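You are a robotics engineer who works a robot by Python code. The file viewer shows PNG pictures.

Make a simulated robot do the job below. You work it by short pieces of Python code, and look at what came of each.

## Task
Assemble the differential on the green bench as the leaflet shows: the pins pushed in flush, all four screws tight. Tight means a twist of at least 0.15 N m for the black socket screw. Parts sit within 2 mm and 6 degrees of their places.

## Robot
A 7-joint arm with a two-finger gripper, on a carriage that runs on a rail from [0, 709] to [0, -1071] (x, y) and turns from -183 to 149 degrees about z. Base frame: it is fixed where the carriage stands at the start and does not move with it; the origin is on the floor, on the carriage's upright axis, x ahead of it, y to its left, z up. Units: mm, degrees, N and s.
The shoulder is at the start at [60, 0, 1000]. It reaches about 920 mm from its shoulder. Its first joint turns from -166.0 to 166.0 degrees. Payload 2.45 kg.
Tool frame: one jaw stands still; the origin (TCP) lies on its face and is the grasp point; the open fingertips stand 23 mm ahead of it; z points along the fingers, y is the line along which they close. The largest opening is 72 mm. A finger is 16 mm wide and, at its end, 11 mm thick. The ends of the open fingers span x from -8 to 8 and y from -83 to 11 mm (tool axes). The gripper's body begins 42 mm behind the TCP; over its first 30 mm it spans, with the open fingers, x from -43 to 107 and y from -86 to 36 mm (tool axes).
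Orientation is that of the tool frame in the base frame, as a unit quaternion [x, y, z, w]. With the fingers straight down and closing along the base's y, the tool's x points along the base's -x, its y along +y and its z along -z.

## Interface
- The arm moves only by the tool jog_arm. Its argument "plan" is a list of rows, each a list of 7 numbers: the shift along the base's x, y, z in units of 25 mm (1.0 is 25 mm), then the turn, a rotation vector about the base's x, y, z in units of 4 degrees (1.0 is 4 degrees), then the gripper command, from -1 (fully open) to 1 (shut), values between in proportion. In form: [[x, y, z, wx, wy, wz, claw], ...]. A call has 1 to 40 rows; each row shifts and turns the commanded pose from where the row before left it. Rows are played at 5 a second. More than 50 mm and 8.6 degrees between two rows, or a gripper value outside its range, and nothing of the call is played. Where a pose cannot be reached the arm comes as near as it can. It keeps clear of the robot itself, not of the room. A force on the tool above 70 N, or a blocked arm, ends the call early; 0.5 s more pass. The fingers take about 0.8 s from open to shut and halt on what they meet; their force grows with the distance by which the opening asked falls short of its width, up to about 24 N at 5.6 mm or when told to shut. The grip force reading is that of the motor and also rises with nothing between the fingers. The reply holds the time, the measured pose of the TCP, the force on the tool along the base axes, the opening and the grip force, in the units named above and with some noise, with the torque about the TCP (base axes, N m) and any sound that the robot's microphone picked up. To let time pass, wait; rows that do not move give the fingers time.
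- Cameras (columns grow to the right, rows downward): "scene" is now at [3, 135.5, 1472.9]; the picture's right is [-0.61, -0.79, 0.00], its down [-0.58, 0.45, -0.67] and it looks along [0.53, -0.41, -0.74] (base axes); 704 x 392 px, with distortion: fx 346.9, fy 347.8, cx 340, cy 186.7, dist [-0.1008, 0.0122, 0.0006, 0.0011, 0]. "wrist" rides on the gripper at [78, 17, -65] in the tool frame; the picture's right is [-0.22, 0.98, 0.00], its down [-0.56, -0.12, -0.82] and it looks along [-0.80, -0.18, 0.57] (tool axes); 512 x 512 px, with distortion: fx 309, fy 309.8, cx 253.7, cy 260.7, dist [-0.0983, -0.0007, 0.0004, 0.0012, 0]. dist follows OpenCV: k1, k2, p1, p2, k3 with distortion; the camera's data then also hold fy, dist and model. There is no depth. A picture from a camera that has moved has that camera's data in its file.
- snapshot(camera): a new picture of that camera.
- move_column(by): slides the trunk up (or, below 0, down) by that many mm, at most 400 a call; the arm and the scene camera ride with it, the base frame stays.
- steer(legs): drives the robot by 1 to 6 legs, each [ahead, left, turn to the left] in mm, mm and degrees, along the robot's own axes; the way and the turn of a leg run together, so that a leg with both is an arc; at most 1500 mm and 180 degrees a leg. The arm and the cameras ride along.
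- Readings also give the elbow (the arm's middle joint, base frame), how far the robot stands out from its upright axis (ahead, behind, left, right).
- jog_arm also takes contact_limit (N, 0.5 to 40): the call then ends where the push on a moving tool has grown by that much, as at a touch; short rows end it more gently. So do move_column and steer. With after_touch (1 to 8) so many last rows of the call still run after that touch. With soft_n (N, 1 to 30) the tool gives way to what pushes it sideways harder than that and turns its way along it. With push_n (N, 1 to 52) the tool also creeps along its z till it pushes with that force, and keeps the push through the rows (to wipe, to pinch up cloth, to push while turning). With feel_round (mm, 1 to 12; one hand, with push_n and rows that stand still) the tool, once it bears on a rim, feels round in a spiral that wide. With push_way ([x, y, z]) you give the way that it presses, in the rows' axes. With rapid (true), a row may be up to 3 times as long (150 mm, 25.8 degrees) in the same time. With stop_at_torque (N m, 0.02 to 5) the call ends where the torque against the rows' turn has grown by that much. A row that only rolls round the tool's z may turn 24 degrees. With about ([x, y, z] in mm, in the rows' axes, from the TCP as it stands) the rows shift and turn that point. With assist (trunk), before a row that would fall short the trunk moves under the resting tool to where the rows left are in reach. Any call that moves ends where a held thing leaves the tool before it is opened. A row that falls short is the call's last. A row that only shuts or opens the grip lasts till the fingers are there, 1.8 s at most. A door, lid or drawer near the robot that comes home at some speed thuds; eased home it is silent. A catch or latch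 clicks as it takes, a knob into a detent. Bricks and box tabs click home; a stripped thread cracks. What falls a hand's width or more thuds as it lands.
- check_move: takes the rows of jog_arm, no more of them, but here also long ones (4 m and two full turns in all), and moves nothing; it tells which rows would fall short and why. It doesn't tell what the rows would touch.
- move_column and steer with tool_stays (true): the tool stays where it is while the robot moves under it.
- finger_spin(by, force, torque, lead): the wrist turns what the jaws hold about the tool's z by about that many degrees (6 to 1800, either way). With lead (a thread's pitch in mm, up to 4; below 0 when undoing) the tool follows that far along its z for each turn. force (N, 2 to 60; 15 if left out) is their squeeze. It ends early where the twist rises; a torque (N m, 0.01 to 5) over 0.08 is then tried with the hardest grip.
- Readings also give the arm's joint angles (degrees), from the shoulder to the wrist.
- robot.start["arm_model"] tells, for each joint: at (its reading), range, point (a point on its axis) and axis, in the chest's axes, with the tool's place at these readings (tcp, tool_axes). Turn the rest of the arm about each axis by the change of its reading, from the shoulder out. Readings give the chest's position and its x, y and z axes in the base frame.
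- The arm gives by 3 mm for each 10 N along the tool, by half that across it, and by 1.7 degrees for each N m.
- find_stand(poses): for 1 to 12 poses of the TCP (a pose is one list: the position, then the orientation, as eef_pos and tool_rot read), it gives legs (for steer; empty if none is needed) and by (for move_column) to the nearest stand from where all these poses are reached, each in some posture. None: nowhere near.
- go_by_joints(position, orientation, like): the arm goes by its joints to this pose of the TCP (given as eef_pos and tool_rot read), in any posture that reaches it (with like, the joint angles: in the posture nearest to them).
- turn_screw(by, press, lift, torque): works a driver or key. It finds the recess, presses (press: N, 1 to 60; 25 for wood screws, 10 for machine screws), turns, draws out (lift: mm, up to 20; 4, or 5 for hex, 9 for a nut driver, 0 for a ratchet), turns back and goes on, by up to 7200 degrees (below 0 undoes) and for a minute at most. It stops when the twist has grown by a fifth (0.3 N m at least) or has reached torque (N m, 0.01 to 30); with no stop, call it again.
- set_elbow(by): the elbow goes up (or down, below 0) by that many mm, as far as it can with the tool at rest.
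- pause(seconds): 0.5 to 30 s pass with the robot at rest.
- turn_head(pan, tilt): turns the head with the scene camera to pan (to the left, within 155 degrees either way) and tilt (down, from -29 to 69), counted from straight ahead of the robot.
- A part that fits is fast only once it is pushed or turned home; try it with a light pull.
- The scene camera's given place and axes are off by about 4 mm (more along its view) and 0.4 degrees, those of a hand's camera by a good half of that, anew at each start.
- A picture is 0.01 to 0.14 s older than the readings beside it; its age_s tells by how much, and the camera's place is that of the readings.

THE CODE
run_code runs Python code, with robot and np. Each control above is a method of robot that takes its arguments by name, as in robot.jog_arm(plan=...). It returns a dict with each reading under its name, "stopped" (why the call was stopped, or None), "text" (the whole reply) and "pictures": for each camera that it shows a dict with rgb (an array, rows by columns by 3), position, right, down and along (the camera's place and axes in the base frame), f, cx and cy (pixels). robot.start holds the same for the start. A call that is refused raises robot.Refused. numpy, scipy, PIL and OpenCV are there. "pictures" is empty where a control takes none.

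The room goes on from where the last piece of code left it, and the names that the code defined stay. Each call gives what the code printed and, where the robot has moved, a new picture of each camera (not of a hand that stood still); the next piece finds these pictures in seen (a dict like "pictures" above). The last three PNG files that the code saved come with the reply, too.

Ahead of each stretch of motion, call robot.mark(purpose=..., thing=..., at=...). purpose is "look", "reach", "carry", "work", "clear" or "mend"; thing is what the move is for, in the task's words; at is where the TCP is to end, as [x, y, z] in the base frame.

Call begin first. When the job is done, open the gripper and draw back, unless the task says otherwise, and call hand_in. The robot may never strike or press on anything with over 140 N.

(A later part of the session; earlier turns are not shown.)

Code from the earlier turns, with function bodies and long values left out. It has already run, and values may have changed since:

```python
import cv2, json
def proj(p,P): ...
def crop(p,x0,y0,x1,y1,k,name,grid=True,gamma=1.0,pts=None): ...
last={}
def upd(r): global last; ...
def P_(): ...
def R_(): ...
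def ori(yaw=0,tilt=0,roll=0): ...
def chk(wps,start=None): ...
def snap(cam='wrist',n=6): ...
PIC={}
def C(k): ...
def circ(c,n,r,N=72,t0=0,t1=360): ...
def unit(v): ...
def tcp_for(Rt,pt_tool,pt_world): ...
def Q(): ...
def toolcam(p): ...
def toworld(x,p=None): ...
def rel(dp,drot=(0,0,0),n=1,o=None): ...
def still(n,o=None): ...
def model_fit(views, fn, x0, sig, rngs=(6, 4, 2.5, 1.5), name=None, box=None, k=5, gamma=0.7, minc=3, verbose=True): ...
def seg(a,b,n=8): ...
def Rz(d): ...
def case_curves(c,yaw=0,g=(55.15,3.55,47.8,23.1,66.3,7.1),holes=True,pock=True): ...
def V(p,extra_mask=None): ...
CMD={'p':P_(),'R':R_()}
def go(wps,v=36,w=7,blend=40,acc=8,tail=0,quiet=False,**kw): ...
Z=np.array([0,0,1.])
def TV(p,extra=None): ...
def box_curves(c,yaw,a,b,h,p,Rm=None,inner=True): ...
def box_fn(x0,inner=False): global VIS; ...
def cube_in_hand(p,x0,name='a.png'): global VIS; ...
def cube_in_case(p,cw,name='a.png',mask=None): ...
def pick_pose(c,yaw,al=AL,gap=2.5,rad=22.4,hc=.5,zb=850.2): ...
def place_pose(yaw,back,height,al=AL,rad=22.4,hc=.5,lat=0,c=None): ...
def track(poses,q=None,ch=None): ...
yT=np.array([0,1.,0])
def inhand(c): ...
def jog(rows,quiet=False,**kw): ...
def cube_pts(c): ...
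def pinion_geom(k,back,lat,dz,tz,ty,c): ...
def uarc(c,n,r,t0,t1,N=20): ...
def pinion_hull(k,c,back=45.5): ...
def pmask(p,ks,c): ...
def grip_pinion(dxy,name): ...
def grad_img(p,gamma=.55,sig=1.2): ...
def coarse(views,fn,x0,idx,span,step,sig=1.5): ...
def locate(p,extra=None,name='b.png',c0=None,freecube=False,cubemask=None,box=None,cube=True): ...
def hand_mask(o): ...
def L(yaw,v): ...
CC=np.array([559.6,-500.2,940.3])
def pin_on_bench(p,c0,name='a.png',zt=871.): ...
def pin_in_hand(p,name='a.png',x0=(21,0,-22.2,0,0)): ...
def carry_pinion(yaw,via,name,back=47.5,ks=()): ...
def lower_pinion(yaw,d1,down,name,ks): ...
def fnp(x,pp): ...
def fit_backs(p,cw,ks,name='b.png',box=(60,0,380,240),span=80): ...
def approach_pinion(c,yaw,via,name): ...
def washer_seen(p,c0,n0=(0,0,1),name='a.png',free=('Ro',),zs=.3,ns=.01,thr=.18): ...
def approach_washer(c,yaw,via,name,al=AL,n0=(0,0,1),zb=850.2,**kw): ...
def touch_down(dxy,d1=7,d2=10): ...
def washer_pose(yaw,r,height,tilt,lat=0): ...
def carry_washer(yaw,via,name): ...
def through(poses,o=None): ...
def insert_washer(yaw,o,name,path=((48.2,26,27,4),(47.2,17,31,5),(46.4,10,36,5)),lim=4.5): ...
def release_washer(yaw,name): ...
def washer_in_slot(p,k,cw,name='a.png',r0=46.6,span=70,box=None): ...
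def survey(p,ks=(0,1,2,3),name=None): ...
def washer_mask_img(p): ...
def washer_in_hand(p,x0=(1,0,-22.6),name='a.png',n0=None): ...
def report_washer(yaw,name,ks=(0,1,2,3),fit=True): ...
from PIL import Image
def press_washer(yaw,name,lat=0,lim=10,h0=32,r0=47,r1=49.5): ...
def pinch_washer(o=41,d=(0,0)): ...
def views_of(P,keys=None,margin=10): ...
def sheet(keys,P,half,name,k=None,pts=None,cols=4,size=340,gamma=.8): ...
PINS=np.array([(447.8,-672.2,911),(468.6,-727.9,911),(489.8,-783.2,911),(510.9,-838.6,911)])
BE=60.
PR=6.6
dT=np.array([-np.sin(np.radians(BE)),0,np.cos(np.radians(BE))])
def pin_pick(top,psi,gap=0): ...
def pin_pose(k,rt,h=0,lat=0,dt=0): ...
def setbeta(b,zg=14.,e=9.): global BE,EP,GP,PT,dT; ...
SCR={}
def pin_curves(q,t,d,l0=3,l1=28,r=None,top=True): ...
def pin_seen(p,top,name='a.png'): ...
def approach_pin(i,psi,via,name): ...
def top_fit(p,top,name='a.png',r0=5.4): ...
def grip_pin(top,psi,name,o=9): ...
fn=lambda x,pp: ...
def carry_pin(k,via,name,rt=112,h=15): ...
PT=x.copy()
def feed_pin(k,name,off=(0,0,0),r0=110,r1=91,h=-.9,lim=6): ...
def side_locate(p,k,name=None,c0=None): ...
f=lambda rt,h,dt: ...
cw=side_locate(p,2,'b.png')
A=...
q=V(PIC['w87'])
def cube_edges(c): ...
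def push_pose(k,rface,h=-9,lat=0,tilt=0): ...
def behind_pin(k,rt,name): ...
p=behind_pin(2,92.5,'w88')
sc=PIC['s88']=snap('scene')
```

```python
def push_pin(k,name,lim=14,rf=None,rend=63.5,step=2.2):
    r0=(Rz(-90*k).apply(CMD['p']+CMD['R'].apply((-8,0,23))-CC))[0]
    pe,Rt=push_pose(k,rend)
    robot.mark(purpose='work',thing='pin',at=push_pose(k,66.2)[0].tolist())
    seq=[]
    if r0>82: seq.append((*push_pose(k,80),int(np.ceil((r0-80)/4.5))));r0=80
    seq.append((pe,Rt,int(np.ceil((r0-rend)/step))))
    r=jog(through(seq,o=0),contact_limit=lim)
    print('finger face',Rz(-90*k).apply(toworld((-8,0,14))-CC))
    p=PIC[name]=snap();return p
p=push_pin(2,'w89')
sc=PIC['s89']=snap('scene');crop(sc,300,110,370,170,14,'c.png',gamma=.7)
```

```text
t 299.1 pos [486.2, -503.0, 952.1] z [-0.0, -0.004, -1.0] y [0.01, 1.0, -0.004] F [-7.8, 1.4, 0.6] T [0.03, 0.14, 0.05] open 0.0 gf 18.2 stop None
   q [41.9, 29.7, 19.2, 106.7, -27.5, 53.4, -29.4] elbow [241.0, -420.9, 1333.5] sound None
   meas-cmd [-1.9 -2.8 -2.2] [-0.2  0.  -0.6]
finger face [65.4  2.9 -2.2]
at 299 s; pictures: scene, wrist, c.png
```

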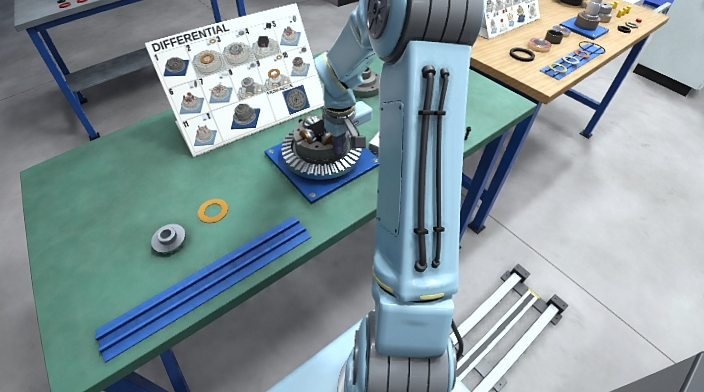

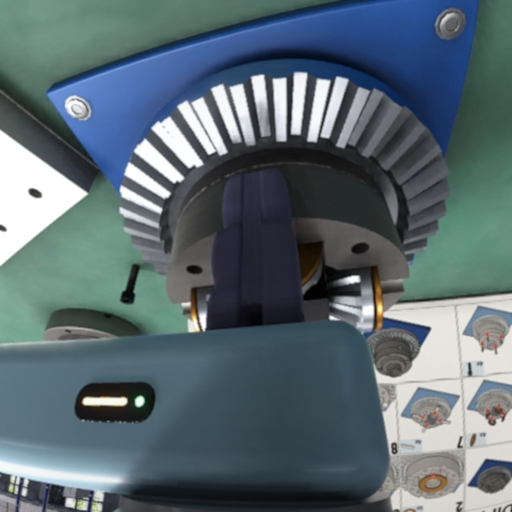

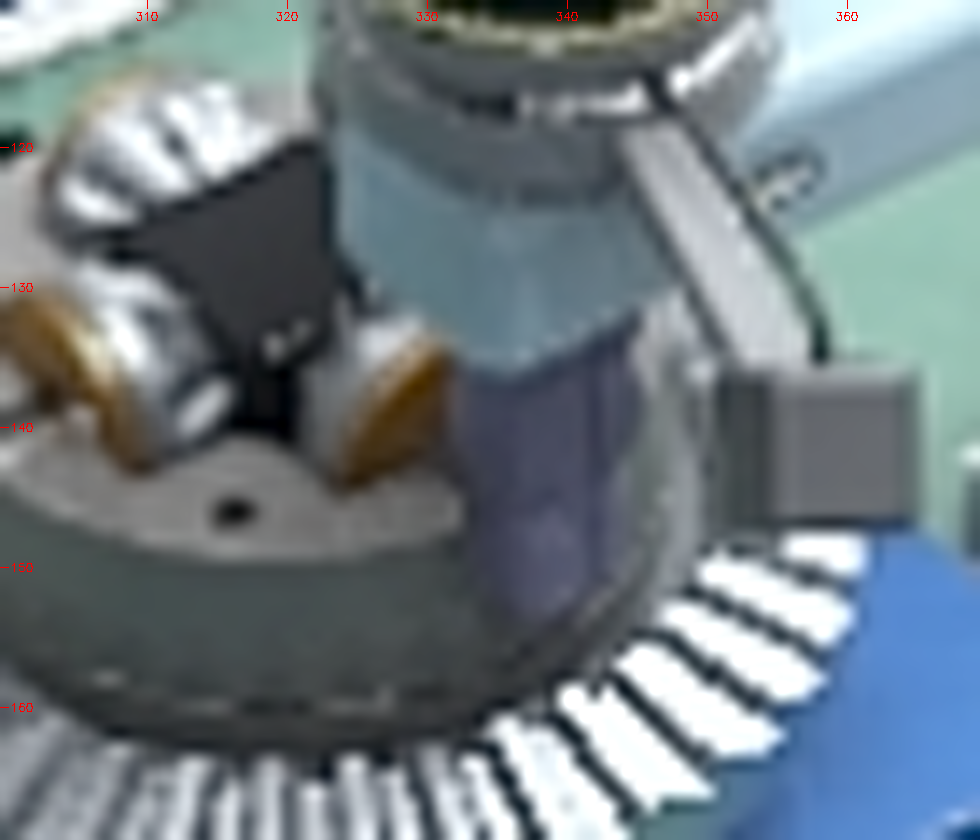

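```python
p0=CMD['p'];tgt=np.array([530,-520,1030.])
robot.mark(purpose='clear',thing='pin',at=tgt.tolist())
r=go([(p0+[-12,0,6],None,5),(p0+[-10,-2,55],None,26),(tgt,ori(0,0),40)],v=24,blend=20,tail=1)
p=PIC['w90']=snap();x=survey(p,name='b.png');print(x)
crop(p,100,60,420,300,4,'a.png',gamma=.7)
```

```text
t 301.7 pos [529.8, -520.1, 1030.0] z [0.002, -0.002, -1.0] y [0.008, 1.0, -0.002] F [-0.2, 0.9, 0.5] T [0.01, 0.0, -0.04] open 45.7 gf 0.1 stop None
   q [40.5, 29.8, 19.3, 90.6, -30.8, 72.2, -38.0] elbow [246.6, -417.9, 1335.7] sound None
   meas-cmd [-0.2 -0.1  0. ] [-0.1 -0.1 -0.5]
fit [560.52, -500.35, 939.94, -0.28, -0.14, 0.15] sd [0.08, 0.06, 0.14, 0.15, 0.13, 0.36] med px 0.18 n 163
[ 560.5 -500.3  939.9   -0.3   -0.1    0.1]
at 302 s; pictures: scene, wrist, b.png, a.png
```

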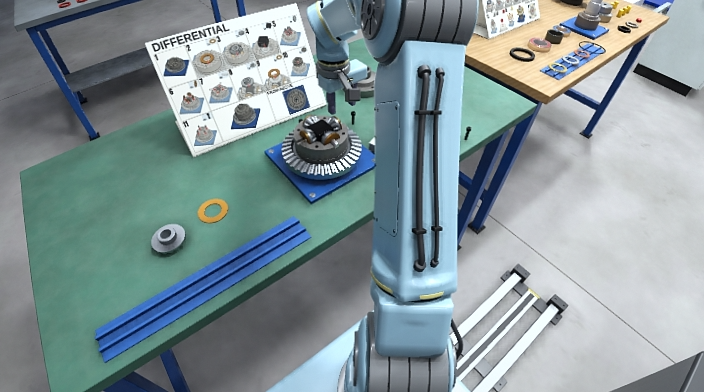

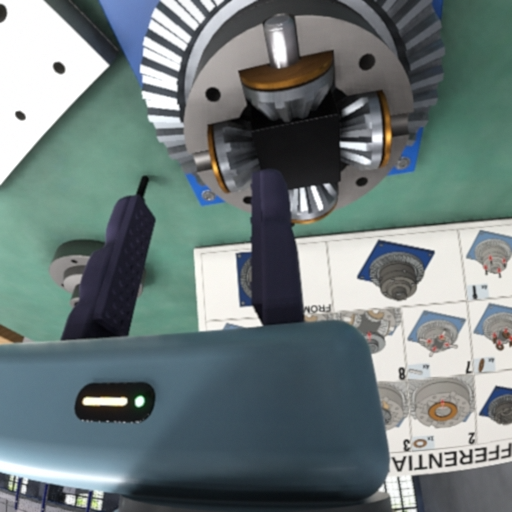

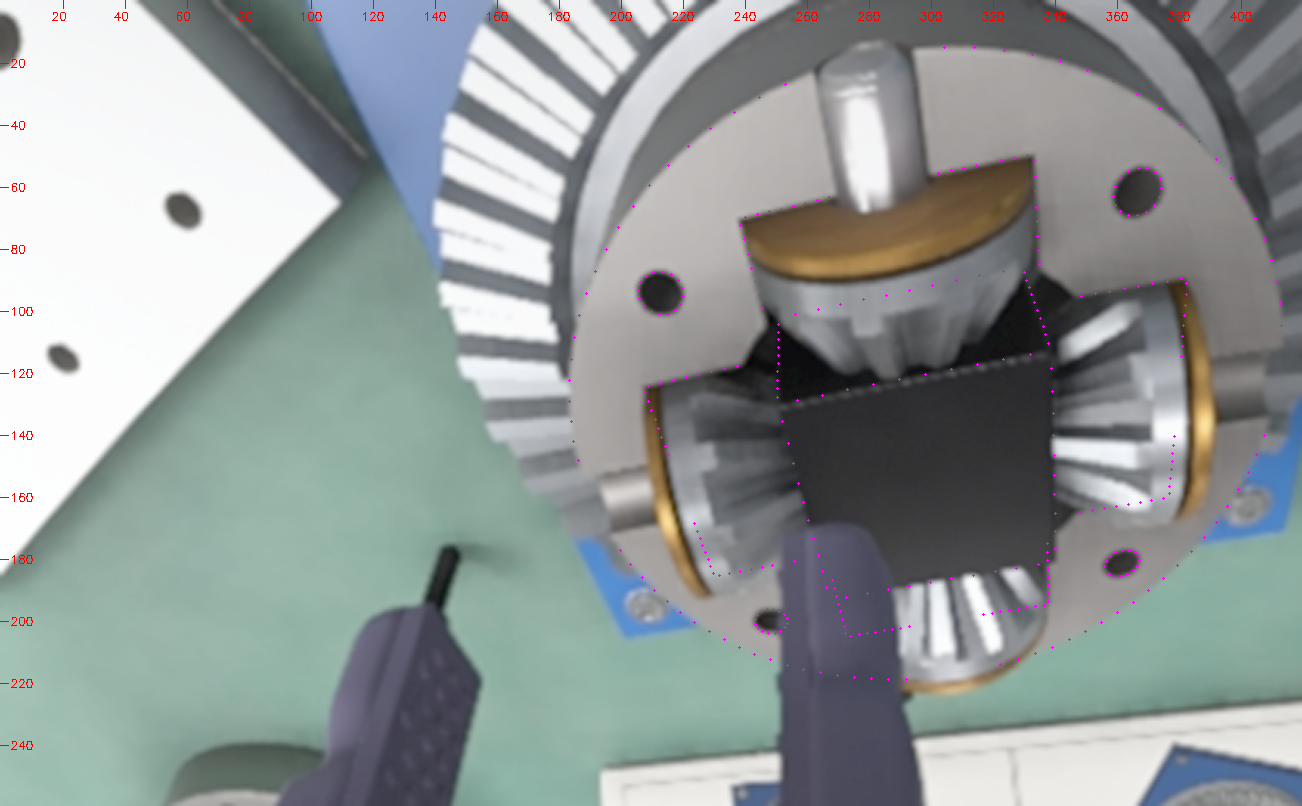

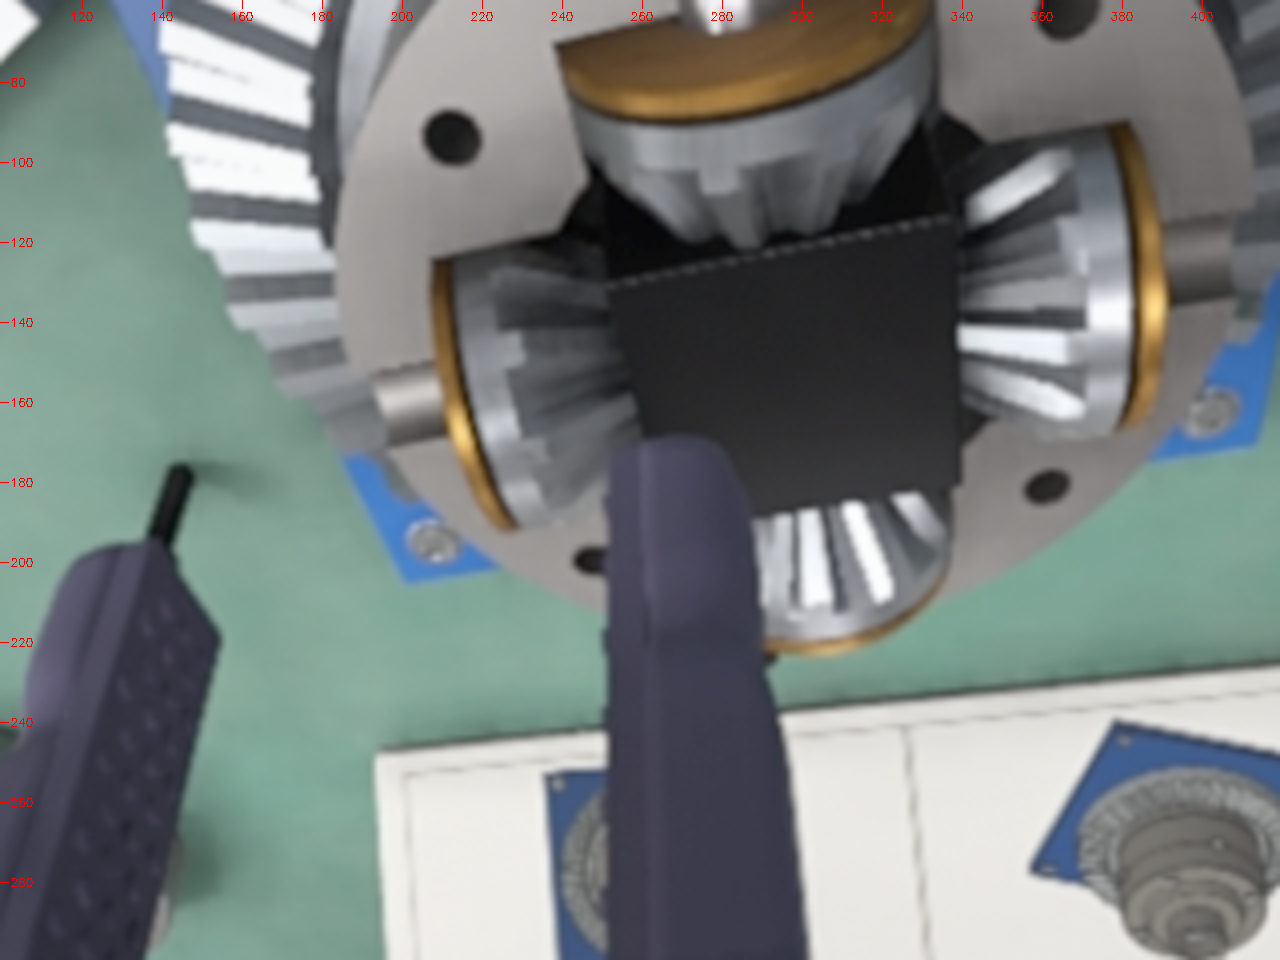

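```python
CUBE=np.array([-.3,-.1,.1])
def pin_end(p,k,cw,name='a.png',r0=66):
    q=V(p);n=L(90*k,(1,0,0))
    def fn(x,pp):
        c=cw+L(90*k,(x[0],x[1],x[2]));return [(circ(c,n,5.45,30),0)]
    u=proj(q,cw+n*66)
    pts=np.vstack([proj(q,circ(cw+L(90*k,(r_,0,-.5)),n,5.45,24)) for r_ in(r0,)]+[proj(q,circ(cw,Z,66.2,300))])
    crop(q,u[0]-35,u[1]-25,u[0]+35,u[1]+45,14,name,gamma=.8,pts=pts)
pin_end(PIC['w90'],2,x[:3])
```

```text
at 302 s; pictures: a.png
```

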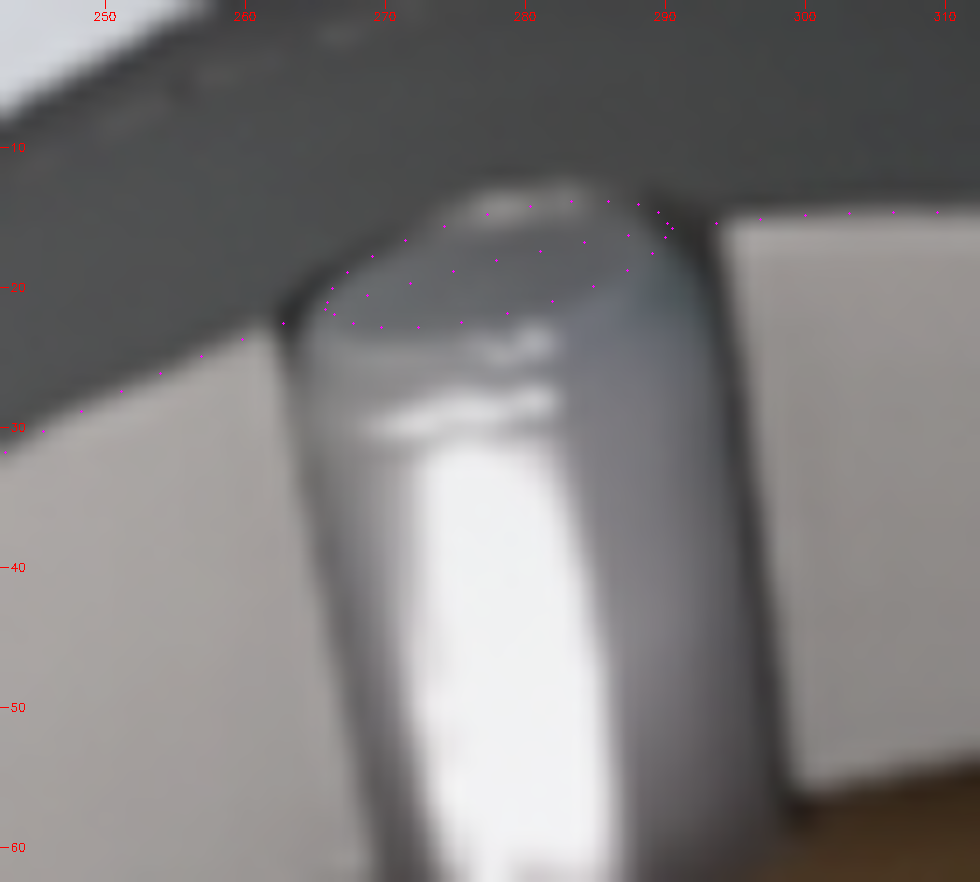

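```python
robot.mark(purpose='reach',thing='pin',at=[530,-654,1030])
b0=np.array(last['robot x, y, heading']) if 'robot x, y, heading' in last else None
r=upd(robot.steer(legs=[[0,-134,0]]));print(r['text'])
b1=np.array(r['robot x, y, heading']);print(b0,b1)
CMD['p']=CMD['p']+np.r_[(b1-b0)[:2],0];print(P_()-CMD['p'],np.degrees((R_()*CMD['R'].inv()).as_rotvec()))
PIC['w91']=snap();PIC['s91']=snap('scene')
```

```text
time: 303.1
eef_pos: [531.0, -653.9, 1029.6]
tool_rot: [0.005, 1.0, -0.001, 0.001]
ft_force: [-0.1, 0.1, 1.1]
torque: [0.03, 0.0, -0.04]
opening: 40.0
grasp_force: 0.1
joint angles: [40.5, 29.8, 19.3, 90.6, -30.8, 72.2, -38.0]
elbow: [244.0, -547.3, 1331.4]
trunk travel left (down, up): [-482.0, 108.0]
robot x, y, heading: [-3.1, -409.6, -0.1]
stands out: [594.0, 228.0, 1328.0, 873.0]
chest position: [0.6, -407.8, 999.2]
chest axes: [[1.0, -0.0015, 0.0], [0.0015, 1.0, 0.0001], [0.0, -0.0001, 1.0]]
head pan, tilt: [-37.9, 47.7]
[  -1.1 -276.4    0. ] [  -3.1 -409.6   -0.1]
[ 3.  -0.7 -0.4] [-0.1 -0.1 -0.6]
at 303 s; pictures: scene, wrist
```

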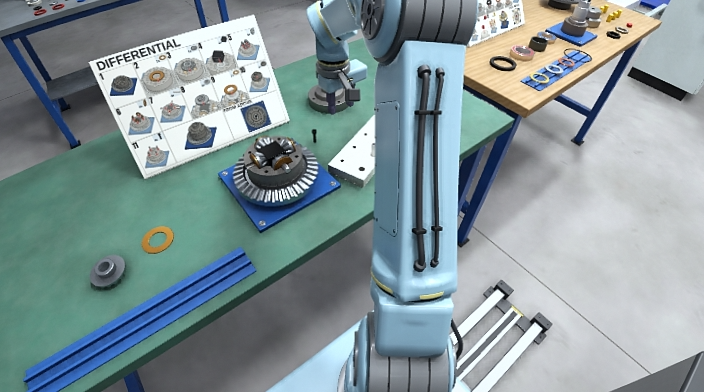

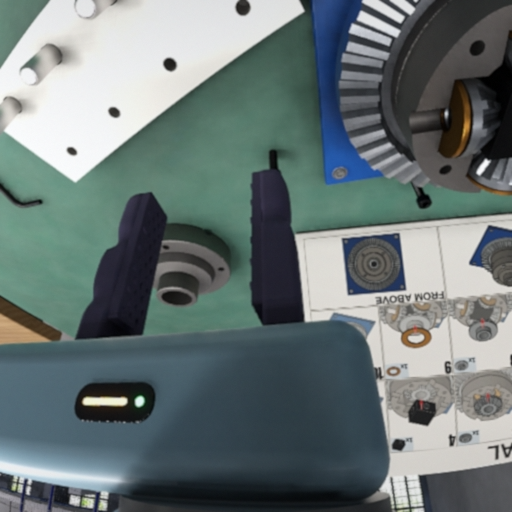

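```python
CMD['p']=np.array([530.3,-653.7,1030.])
q=V(PIC['w91'])
cs=case_curves(CC,0,(55.15,3.75,47.75,23.13,66.2,7.1))
cs=[c for c,_ in cs if (((c-q['position'])@q['along'])/np.linalg.norm(c-q['position'],axis=1)).min()>.62]
U=np.vstack([proj(q,c) for c in cs]+[proj(q,circ(P,Z,6.5,20)) for P in PINS[1:]]+[proj(q,circ(SCR['A'],Z,6,12))])
crop(q,0,0,512,220,2.7,'a.png',pts=U,gamma=.8)
setbeta(65)
up=np.array([0,0,50.])
pk=lambda i,psi:[(pin_pick(PINS[i],psi)[0]+up*1.5,ori(psi,-BE)),pin_pick(PINS[i],psi),(pin_pick(PINS[i],psi)[0]+up,ori(psi,-BE))]
ins=lambda k:[(pin_pose(k,115,55,0,-3)),pin_pose(k,112,15,0,-3),pin_pose(k,110,1,0,-3),pin_pose(k,90,0,0,-3),push_pose(k,98),push_pose(k,66)]
track(pk(1,0)+[(np.array([540,-680,1030.]),ori(-50,-25)),(np.array([630,-590,1040.]),ori(-130,10))]+ins(0))
# leaflet clearance of the camera corner
for pose in ins(0): print([ (pose[0]+pose[1].apply(v)).round().tolist() for v in ((107,17,-42),(107,17,-85))])
```

```text
[ 481. -721.  983.] [  20.   58.  -18.   62.  -88.  156. -103.] err 0.0 elbow [ 399. -545. 1180.] wrist [ 646. -721. 1060.]
[ 481. -721.  908.] [ 24.  64.  -9.  63. -81. 145. -86.] err 0.0 elbow [ 406. -569. 1145.] wrist [ 646. -721.  985.]
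[ 481. -721.  958.] [ 22.  60. -13.  63. -86. 152. -97.] err 0.0 elbow [ 400. -556. 1171.] wrist [ 646. -721. 1035.]
[ 540. -680. 1030.] [ 27.  44. -10.  67. -26. 116. -26.] err 0.0 elbow [ 331. -553. 1267.] wrist [ 589. -739. 1195.]
[ 630. -590. 1040.] [ -1.  43. -31.  68. -16.  91.  77.] err 0.0 elbow [ 362. -423. 1274.] wrist [ 650. -566. 1219.]
[ 671. -507. 1008.] [ -2.  59. -30.  43. -29. 131. 113.] err 0.0 elbow [ 425. -417. 1182.] wrist [ 739. -507. 1176.]
[ 668. -507.  968.] [ -2.  59. -28.  49. -24. 120. 120.] err 0.0 elbow [ 426. -414. 1180.] wrist [ 736. -507. 1136.]
[ 666. -507.  954.] [ -2.  59. -26.  52. -23. 116. 123.] err 0.0 elbow [ 426. -414. 1179.] wrist [ 734. -507. 1122.]
[ 646. -507.  953.] [ -3.  55. -26.  60. -21. 109. 125.] err 0.0 elbow [ 414. -408. 1203.] wrist [ 714. -507. 1121.]
[ 666. -500.  954.] [ -3.  46. -22.  75.  -3.  73. 139.] err 0.0 elbow [ 378. -403. 1255.] wrist [ 666. -500. 1136.]
[ 634. -500.  954.] [ -4.  42. -22.  84.  -2.  68. 140.] err 0.0 elbow [ 357. -402. 1279.] wrist [ 634. -500. 1136.]
[[786.0, -524.0, 1007.0], [802.0, -524.0, 1047.0]]
[[783.0, -524.0, 967.0], [799.0, -524.0, 1007.0]]
[[781.0, -524.0, 953.0], [797.0, -524.0, 993.0]]
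[[761.0, -524.0, 952.0], [777.0, -524.0, 992.0]]
[[773.0, -517.0, 996.0], [773.0, -517.0, 1039.0]]
[[741.0, -517.0, 996.0], [741.0, -517.0, 1039.0]]
at 303 s; pictures: a.png
```

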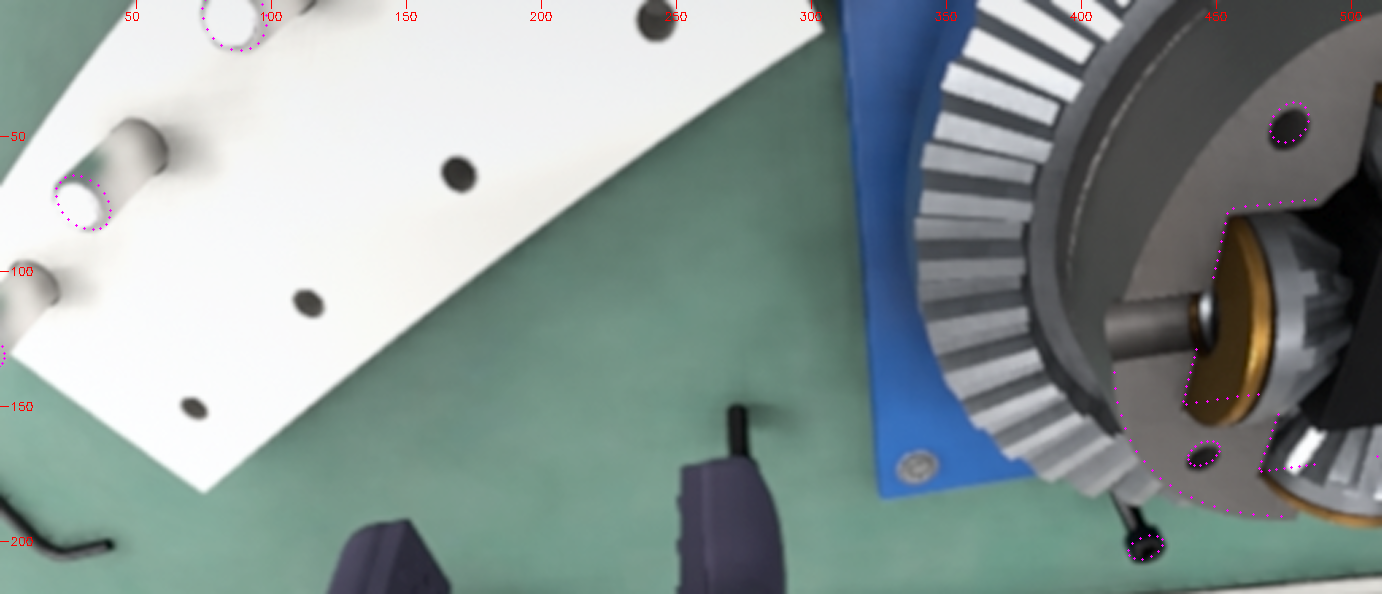

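```python
PR=6.5
def pin_top(p,top,name='a.png'):
    q=V(p);fn=lambda x,pp:[(circ(x[:3],Z,5.4,40),0),(circ(x[:3]-[0,0,2],Z,6.55,40),0)]
    x=coarse([q],fn,[*top],[0,1],(3,3),.3,sig=.8)
    u=proj(q,np.vstack([c for c,_ in fn(x,q)]));crop(q,u[:,0].min()-20,u[:,1].min()-20,u[:,0].max()+20,u[:,1].max()+25,11,name,pts=u,gamma=1.3)
    print('pin top',x,'off',x-top);return x
def approach_pin(i,psi,via,name):
    setbeta(65)
    pg,Rg=pin_pick(PINS[i],psi,gap=5.5)
    wps=via+[(pg+[0,0,65],Rg,26),(pg+[0,0,24],Rg,26)]
    t=chk(wps);print(t)
    if not t.startswith('every'): return None
    robot.mark(purpose='reach',thing='pin',at=pg.tolist())
    go(wps,v=32,tail=1)
    PIC[name]=snap();return pin_top(PIC[name],PINS[i])
x=approach_pin(1,5,[],'w92')
```

```text
every row is in reach
t 306.4 pos [481.4, -713.2, 931.6] z [-0.904, -0.078, -0.42] y [-0.082, 0.997, -0.009] F [-0.9, -0.8, 0.0] T [-0.03, 0.0, 0.0] open 25.6 gf 0.1 stop None
   q [23.1, 59.9, -6.5, 66.6, -83.4, 142.8, -85.6] elbow [400.5, -558.9, 1168.7] sound None
   meas-cmd [ 1.2  1.6 -0.3] [-0.5  0.1 -0.3]
pin top [ 471.  -728.5  911. ] off [ 2.4 -0.6  0. ]
at 306 s; pictures: scene, wrist, a.png
```

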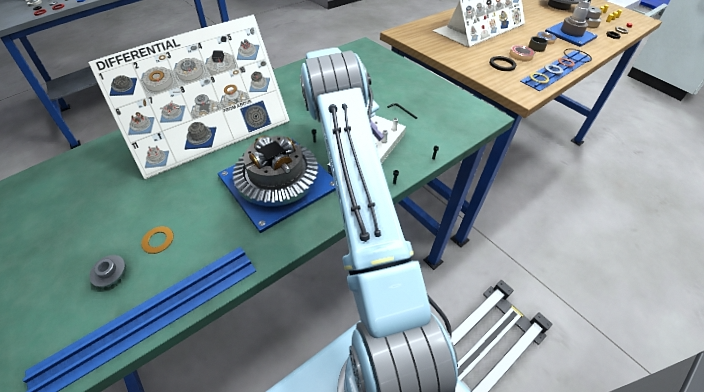

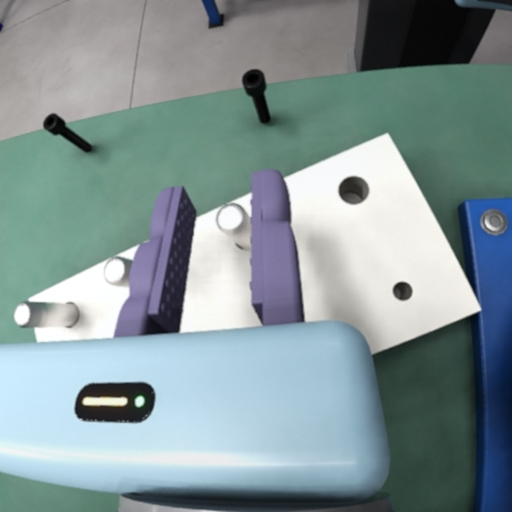

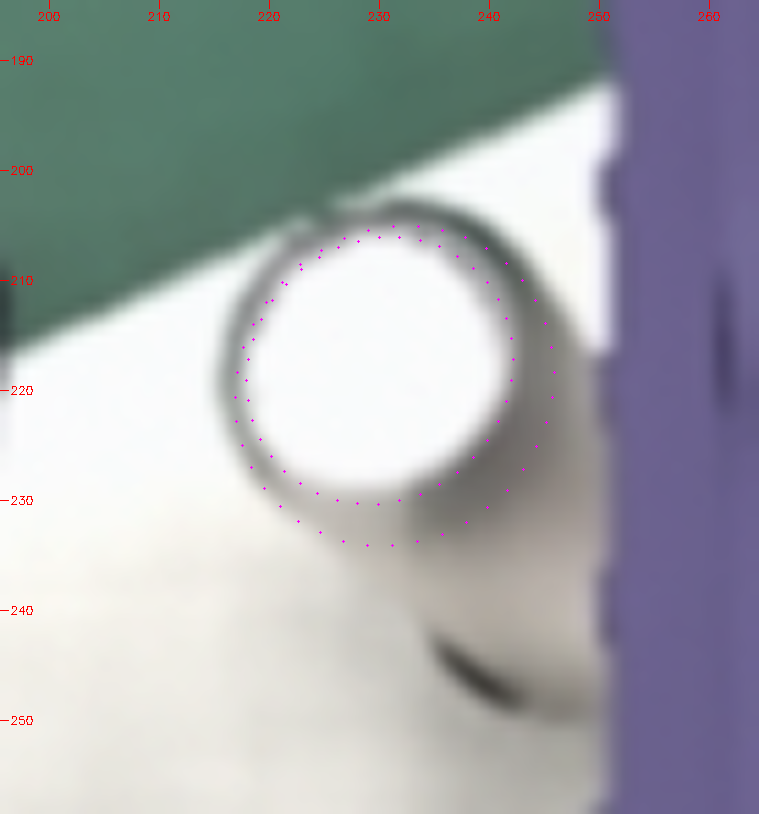

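```python
def pin_in_hand(p,name='c.png'):
    q=TV(p);fn=lambda x,pp:[(circ(x[:3],dT,5.45,40),0)]
    x=coarse([q],fn,PT,[1,2],(2,5),.3,sig=.8);x=model_fit([q],fn,x,[1.5,.3,3],rngs=(2,1.5),name=name,k=8,verbose=False);print('pin end in hand',x,'nominal',PT);return x
def grip_pin(top,psi,name,o=9):
    pg,Rg=pin_pick(top,psi,gap=4);p2,_=pin_pick(top,psi,gap=.5)
    robot.mark(purpose='reach',thing='pin',at=p2.tolist())
    r=jog(through([(pg+[0,0,12],Rg,2),(pg+[0,0,1],Rg,2)])+rel(p2-pg-[0,0,1],n=2,o=19)+still(1,14)+still(3,o))
    PIC[name]=snap();return pin_in_hand(PIC[name])
xh=grip_pin(np.array([469.8,-728.4,911]),5,'w93')
```

```text
t 310.1 pos [482.3, -717.6, 906.8] z [-0.902, -0.08, -0.424] y [-0.085, 0.996, -0.007] F [0.1, -3.2, 0.3] T [-0.04, -0.01, 0.03] open 13.1 gf 14.3 stop None
   q [24.0, 62.5, -5.3, 65.6, -81.6, 139.9, -82.3] elbow [404.1, -566.1, 1154.3] sound None
   meas-cmd [ 0.5  2.7 -1.1] [-0.4 -0.1 -0.1]
pin end in hand [ 8.4 -7.  14.8] nominal [ 8.2 -6.5 10.2]
at 310 s; pictures: scene, wrist, c.png
```

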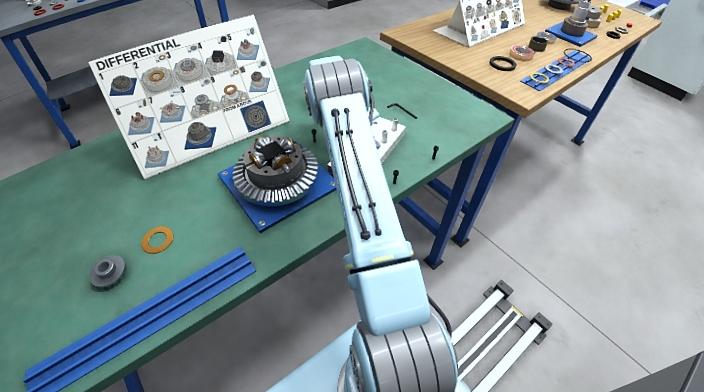

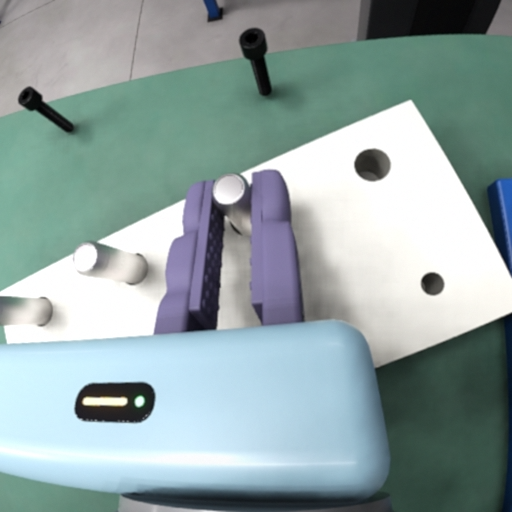

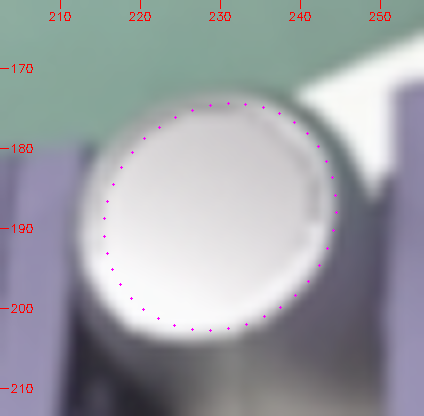

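```python
PT=np.array([10.1,-6.5,12.6])
def carry_pin(k,via,name,rt=110,h=15,dt=-3):
    pp,Rq=pin_pose(k,rt,h,0,dt)
    wps=via+[(pp+L(90*k,(2,0,38)),Rq,None),(pp,Rq,None)]
    t=chk(wps);print(t)
    if not t.startswith('every'): return None
    robot.mark(purpose='carry',thing='pin',at=pin_pose(k,90)[0].tolist())
    go(wps,v=32,w=7.5,acc=6,tail=2,blend=30)
    p=PIC[name]=snap()
    cw=side_locate(p,k,'b.png');print('case',cw-CC,'trailing end: cam',Rz(-90*k).apply(toworld(PT)-cw),'reading',Rz(-90*k).apply(toworld(PT)-CC))
    q=toolcam(p);crop(q,200,165,290,260,10,'a.png',gamma=.7,pts=np.vstack([proj(q,c) for c,_ in pin_curves(q,PT,dT,2,52,r=6.6,top=False)]+[proj(q,circ(PT,dT,5.4,24))]))
    return cw
p0=CMD['p']
cw=carry_pin(0,[(p0+[0,-.7,60],None,None,16),(np.array([540,-680,1025.]),ori(-50,-25),None),(np.array([630,-590,1035.]),ori(-130,10),None)],'w94')
```

```text
every row is in reach
t 317.6 pos [663.9, -503.1, 969.5] z [-0.375, -0.0, -0.927] y [-0.009, -1.0, 0.004] F [-0.2, -0.2, -1.6] T [0.03, -0.01, -0.01] open 13.1 gf 14.0 stop None
   q [-8.3, 61.7, -45.6, 50.8, -13.1, 123.8, 111.4] elbow [428.4, -384.8, 1167.5] sound None
   meas-cmd [-1.1  3.6 -1.3] [-0.2  0.  -0.5]
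fit [559.25, -500.95, 939.75] sd [1.16, 0.23, 0.5] med px 0.21 n 72
case [-0.3 -0.7 -0.5] trailing end: cam [109.3   4.2  14.3] reading [109.    3.5  13.7]
at 318 s; pictures: scene, wrist, b.png, a.png
```

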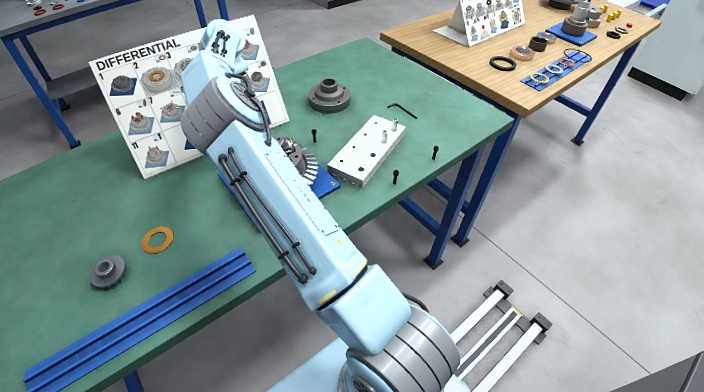

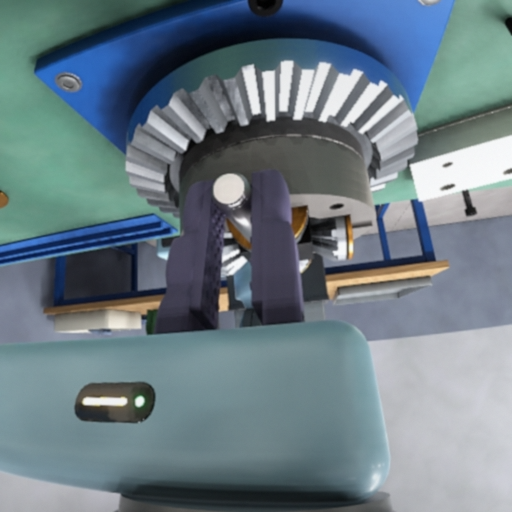

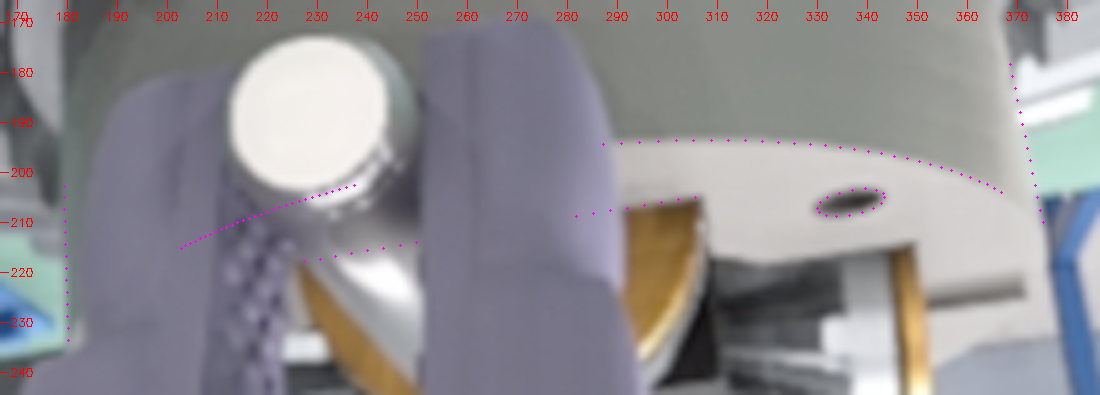

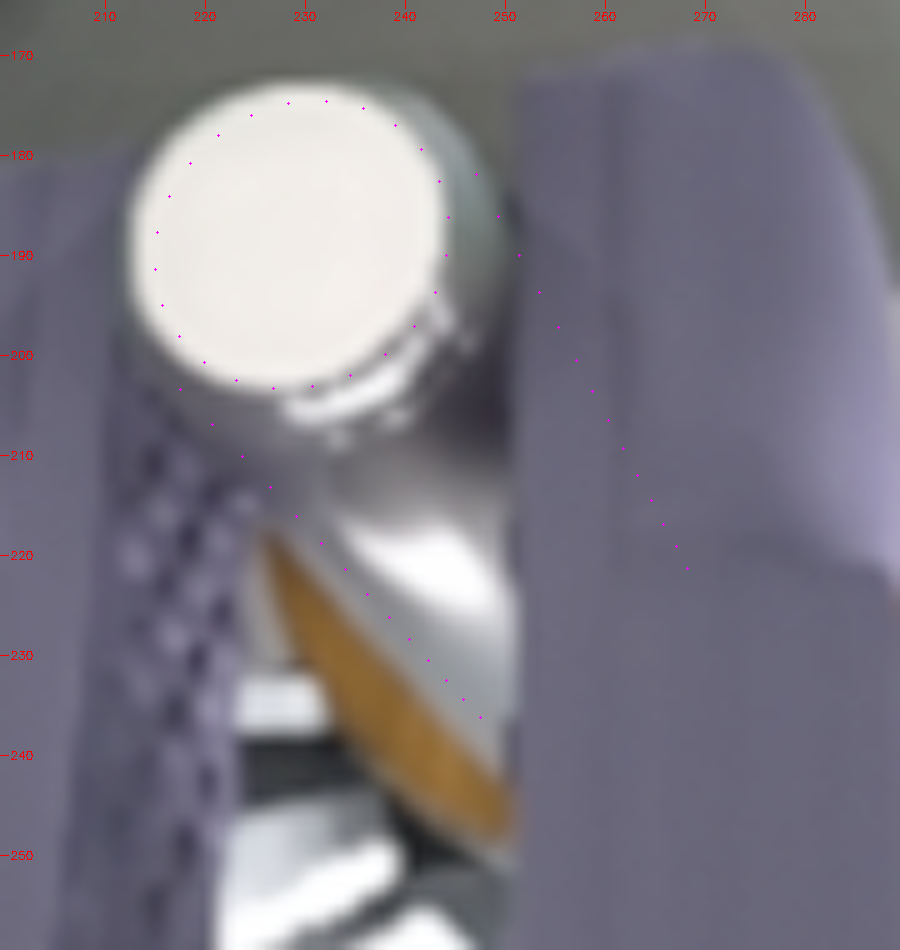

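```python
CMD['p']=CMD['p']+[0,2.4,-.4]
def pin_fit(p,name='a.png',l=(22,48)):
    q=toolcam(p);up=np.array([-dT[2],0,dT[0]])   # up (base) when the pin lies level
    def fn(x,pp):
        t=np.array([x[0],-6.55,x[1]]);d=unit(dT+x[2]*up+x[3]*yT)
        cs=pin_curves(pp,t,d,l[0],l[1],r=6.75,top=False);cs.sort(key=lambda c:proj(pp,c[0])[:,0].mean())
        return [cs[0],(circ(t,d,x[4],36),0)]
    x=model_fit([q],fn,[PT[0],PT[2],0,0,5.5],[2,2,.04,.006,.25],rngs=(4,3,2,1.5),name=name,k=10)
    print('pin: end',np.round([x[0],-6.55,x[1]],1),'nose up %.1f deg'%np.degrees(x[2]),'yaw %.1f'%np.degrees(x[3]));return x
print(ori(0,25).apply([-dT[2],0,dT[0]]))
x1=pin_fit(PIC['w85'],'b.png');x2=pin_fit(PIC['w94'])
```

```text
[0. 0. 1.]
fit [12.08, 10.24, 0.0, -0.0, 5.81] sd [0.19, 0.28, 0.01, 0.01, 0.06] med px 0.1 n 47
pin: end [12.1 -6.6 10.2] nose up 0.0 deg yaw -0.0
fit [11.77, 11.3, 0.04, -0.0, 5.65] sd [0.19, 0.22, 0.01, 0.01, 0.05] med px 0.14 n 50
pin: end [11.8 -6.6 11.3] nose up 2.3 deg yaw -0.1
at 318 s; pictures: b.png, a.png
```

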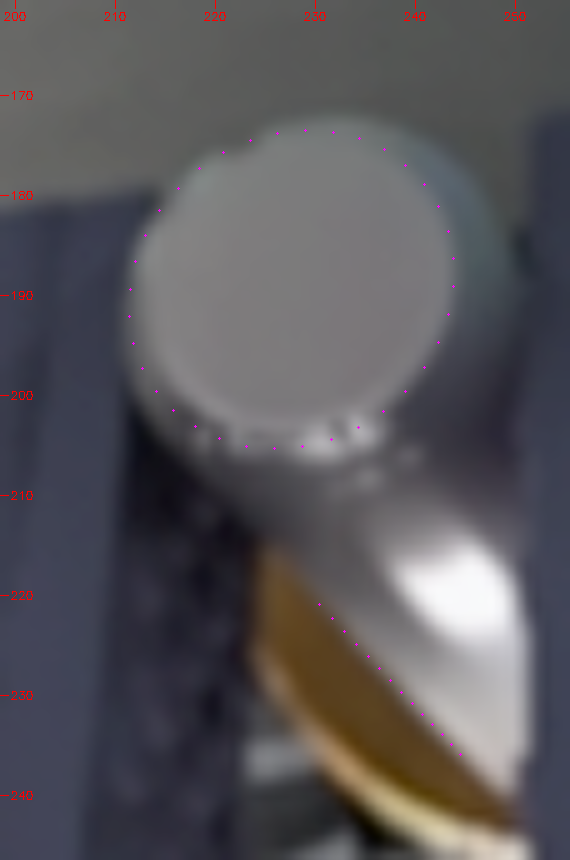

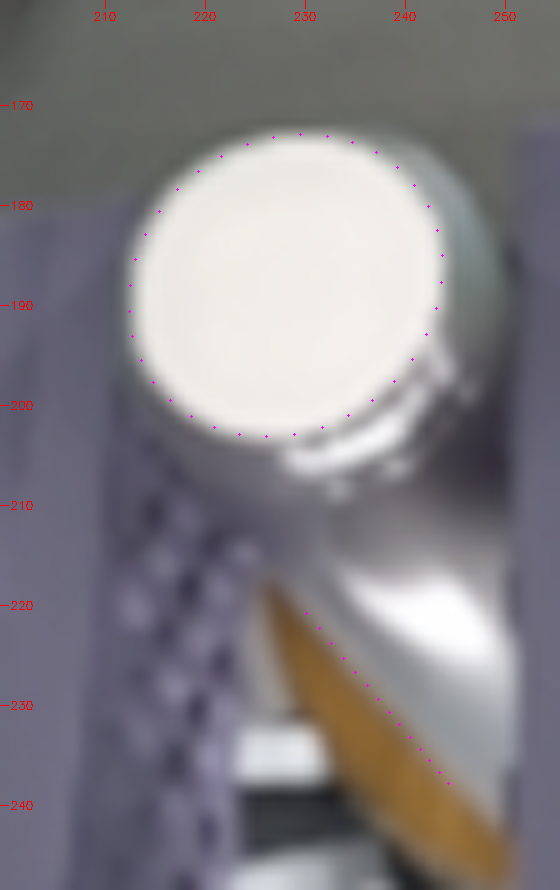

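```python
PR=6.55;PT=np.array([11.6,-6.55,11.2])
def feed_pin(k,name,off=(0,0,0),nose=0,lim=7,r0=108):
    dt=-2.5-nose
    f=lambda rt,hh,d=0:pin_pose(k,rt-off[0],hh-off[2],-off[1],dt+d)
    robot.mark(purpose='work',thing='pin',at=f(91,0)[0].tolist())
    r=jog(through([(*f(r0,6),2),(*f(r0-1,1.2),2),(*f(97,1.0),5),(*f(91,.3,.5),3)]),contact_limit=lim)
    p=PIC[name]=snap()
    cw=side_locate(p,k,'b.png');print('case',cw-CC,'trailing end: cam',Rz(-90*k).apply(toworld(PT)-cw),'reading',Rz(-90*k).apply(toworld(PT)-CC))
    crop(p,205,170,305,285,9,'a.png',gamma=.6);return p
p=feed_pin(0,'w95',off=(0,.7,0),nose=2)
```

```text
t 320.5 pos [643.7, -508.7, 955.4] z [-0.358, 0.002, -0.934] y [-0.01, -1.0, 0.002] F [1.9, 0.1, 2.2] T [0.01, 0.09, 0.03] open 13.1 gf 14.5 stop None
   q [-11.1, 59.3, -47.1, 61.0, -7.1, 113.8, 113.6] elbow [421.7, -364.7, 1184.3] sound None
   meas-cmd [-0.1 -1.2  0.2] [-0.1 -0.  -0.6]
fit [559.49, -500.99, 940.74] sd [0.28, 0.1, 0.14] med px 0.2 n 71
case [-0.1 -0.8  0.4] trailing end: cam [91.1 -1.3  0. ] reading [91.  -2.   0.5]
at 320 s; pictures: scene, wrist, b.png, a.png
```

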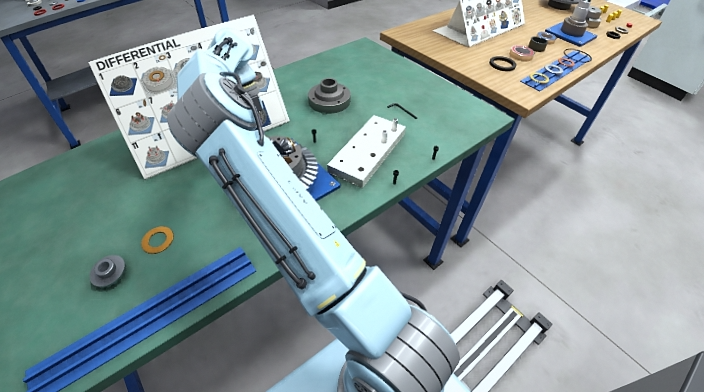

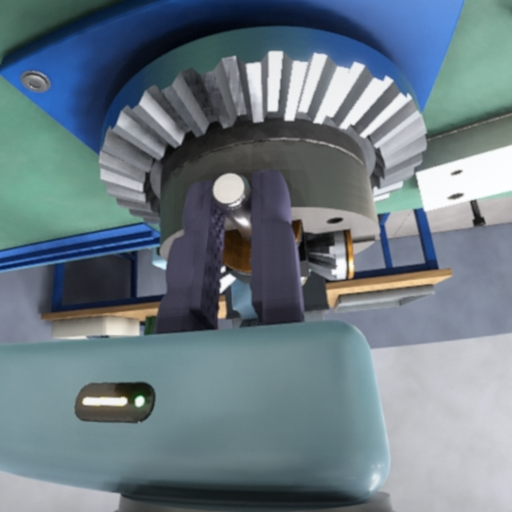

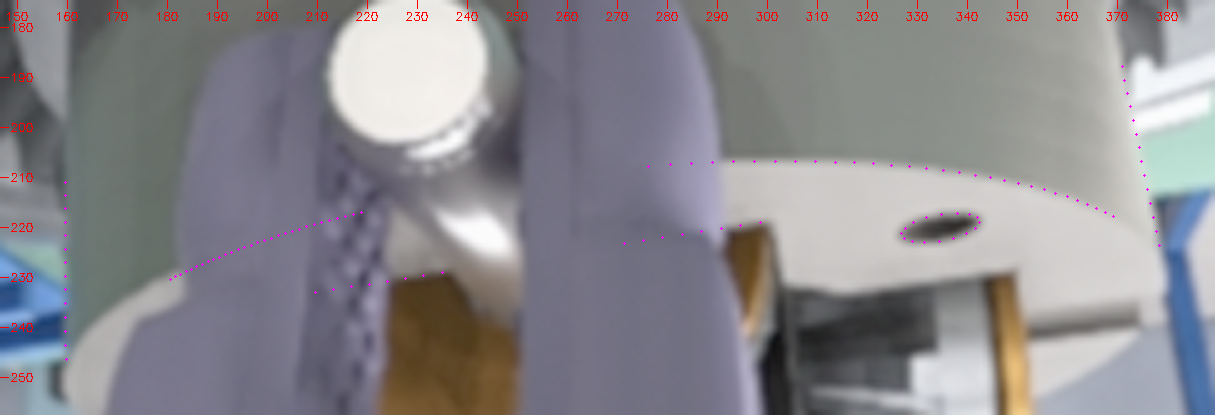

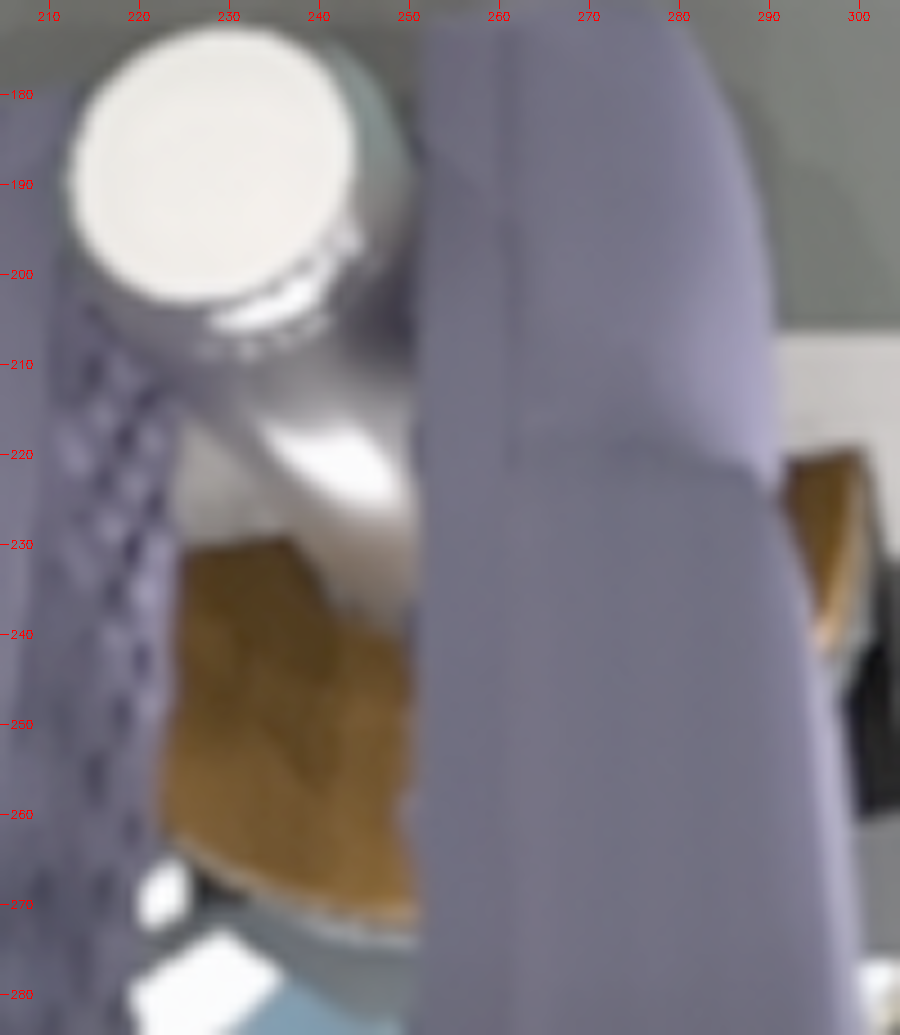

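```python
CMD['p']=CMD['p']+[0,-.4,0]
p=behind_pin(0,91,'w96')
crop(p,130,100,380,330,5,'a.png',gamma=.7)
sc=PIC['s96']=snap('scene');u=proj(C(sc),CC+[80,0,0]);crop(sc,u[0]-40,u[1]-30,u[0]+40,u[1]+30,12,'c.png',gamma=.7)
```

```text
t 323.6 pos [664.6, -499.5, 955.1] z [0.002, -0.0, -1.0] y [-0.012, -1.0, -0.0] F [0.3, 0.1, -0.1] T [-0.02, -0.03, 0.0] open 0.0 gf 17.9 stop None
   q [-16.5, 52.9, -49.2, 75.3, 16.7, 82.2, 122.2] elbow [391.6, -342.1, 1223.1] sound None
   meas-cmd [0.  0.7 0.8] [ 0.  -0.1 -0.7]
at 324 s; pictures: scene, wrist, a.png, c.png
```

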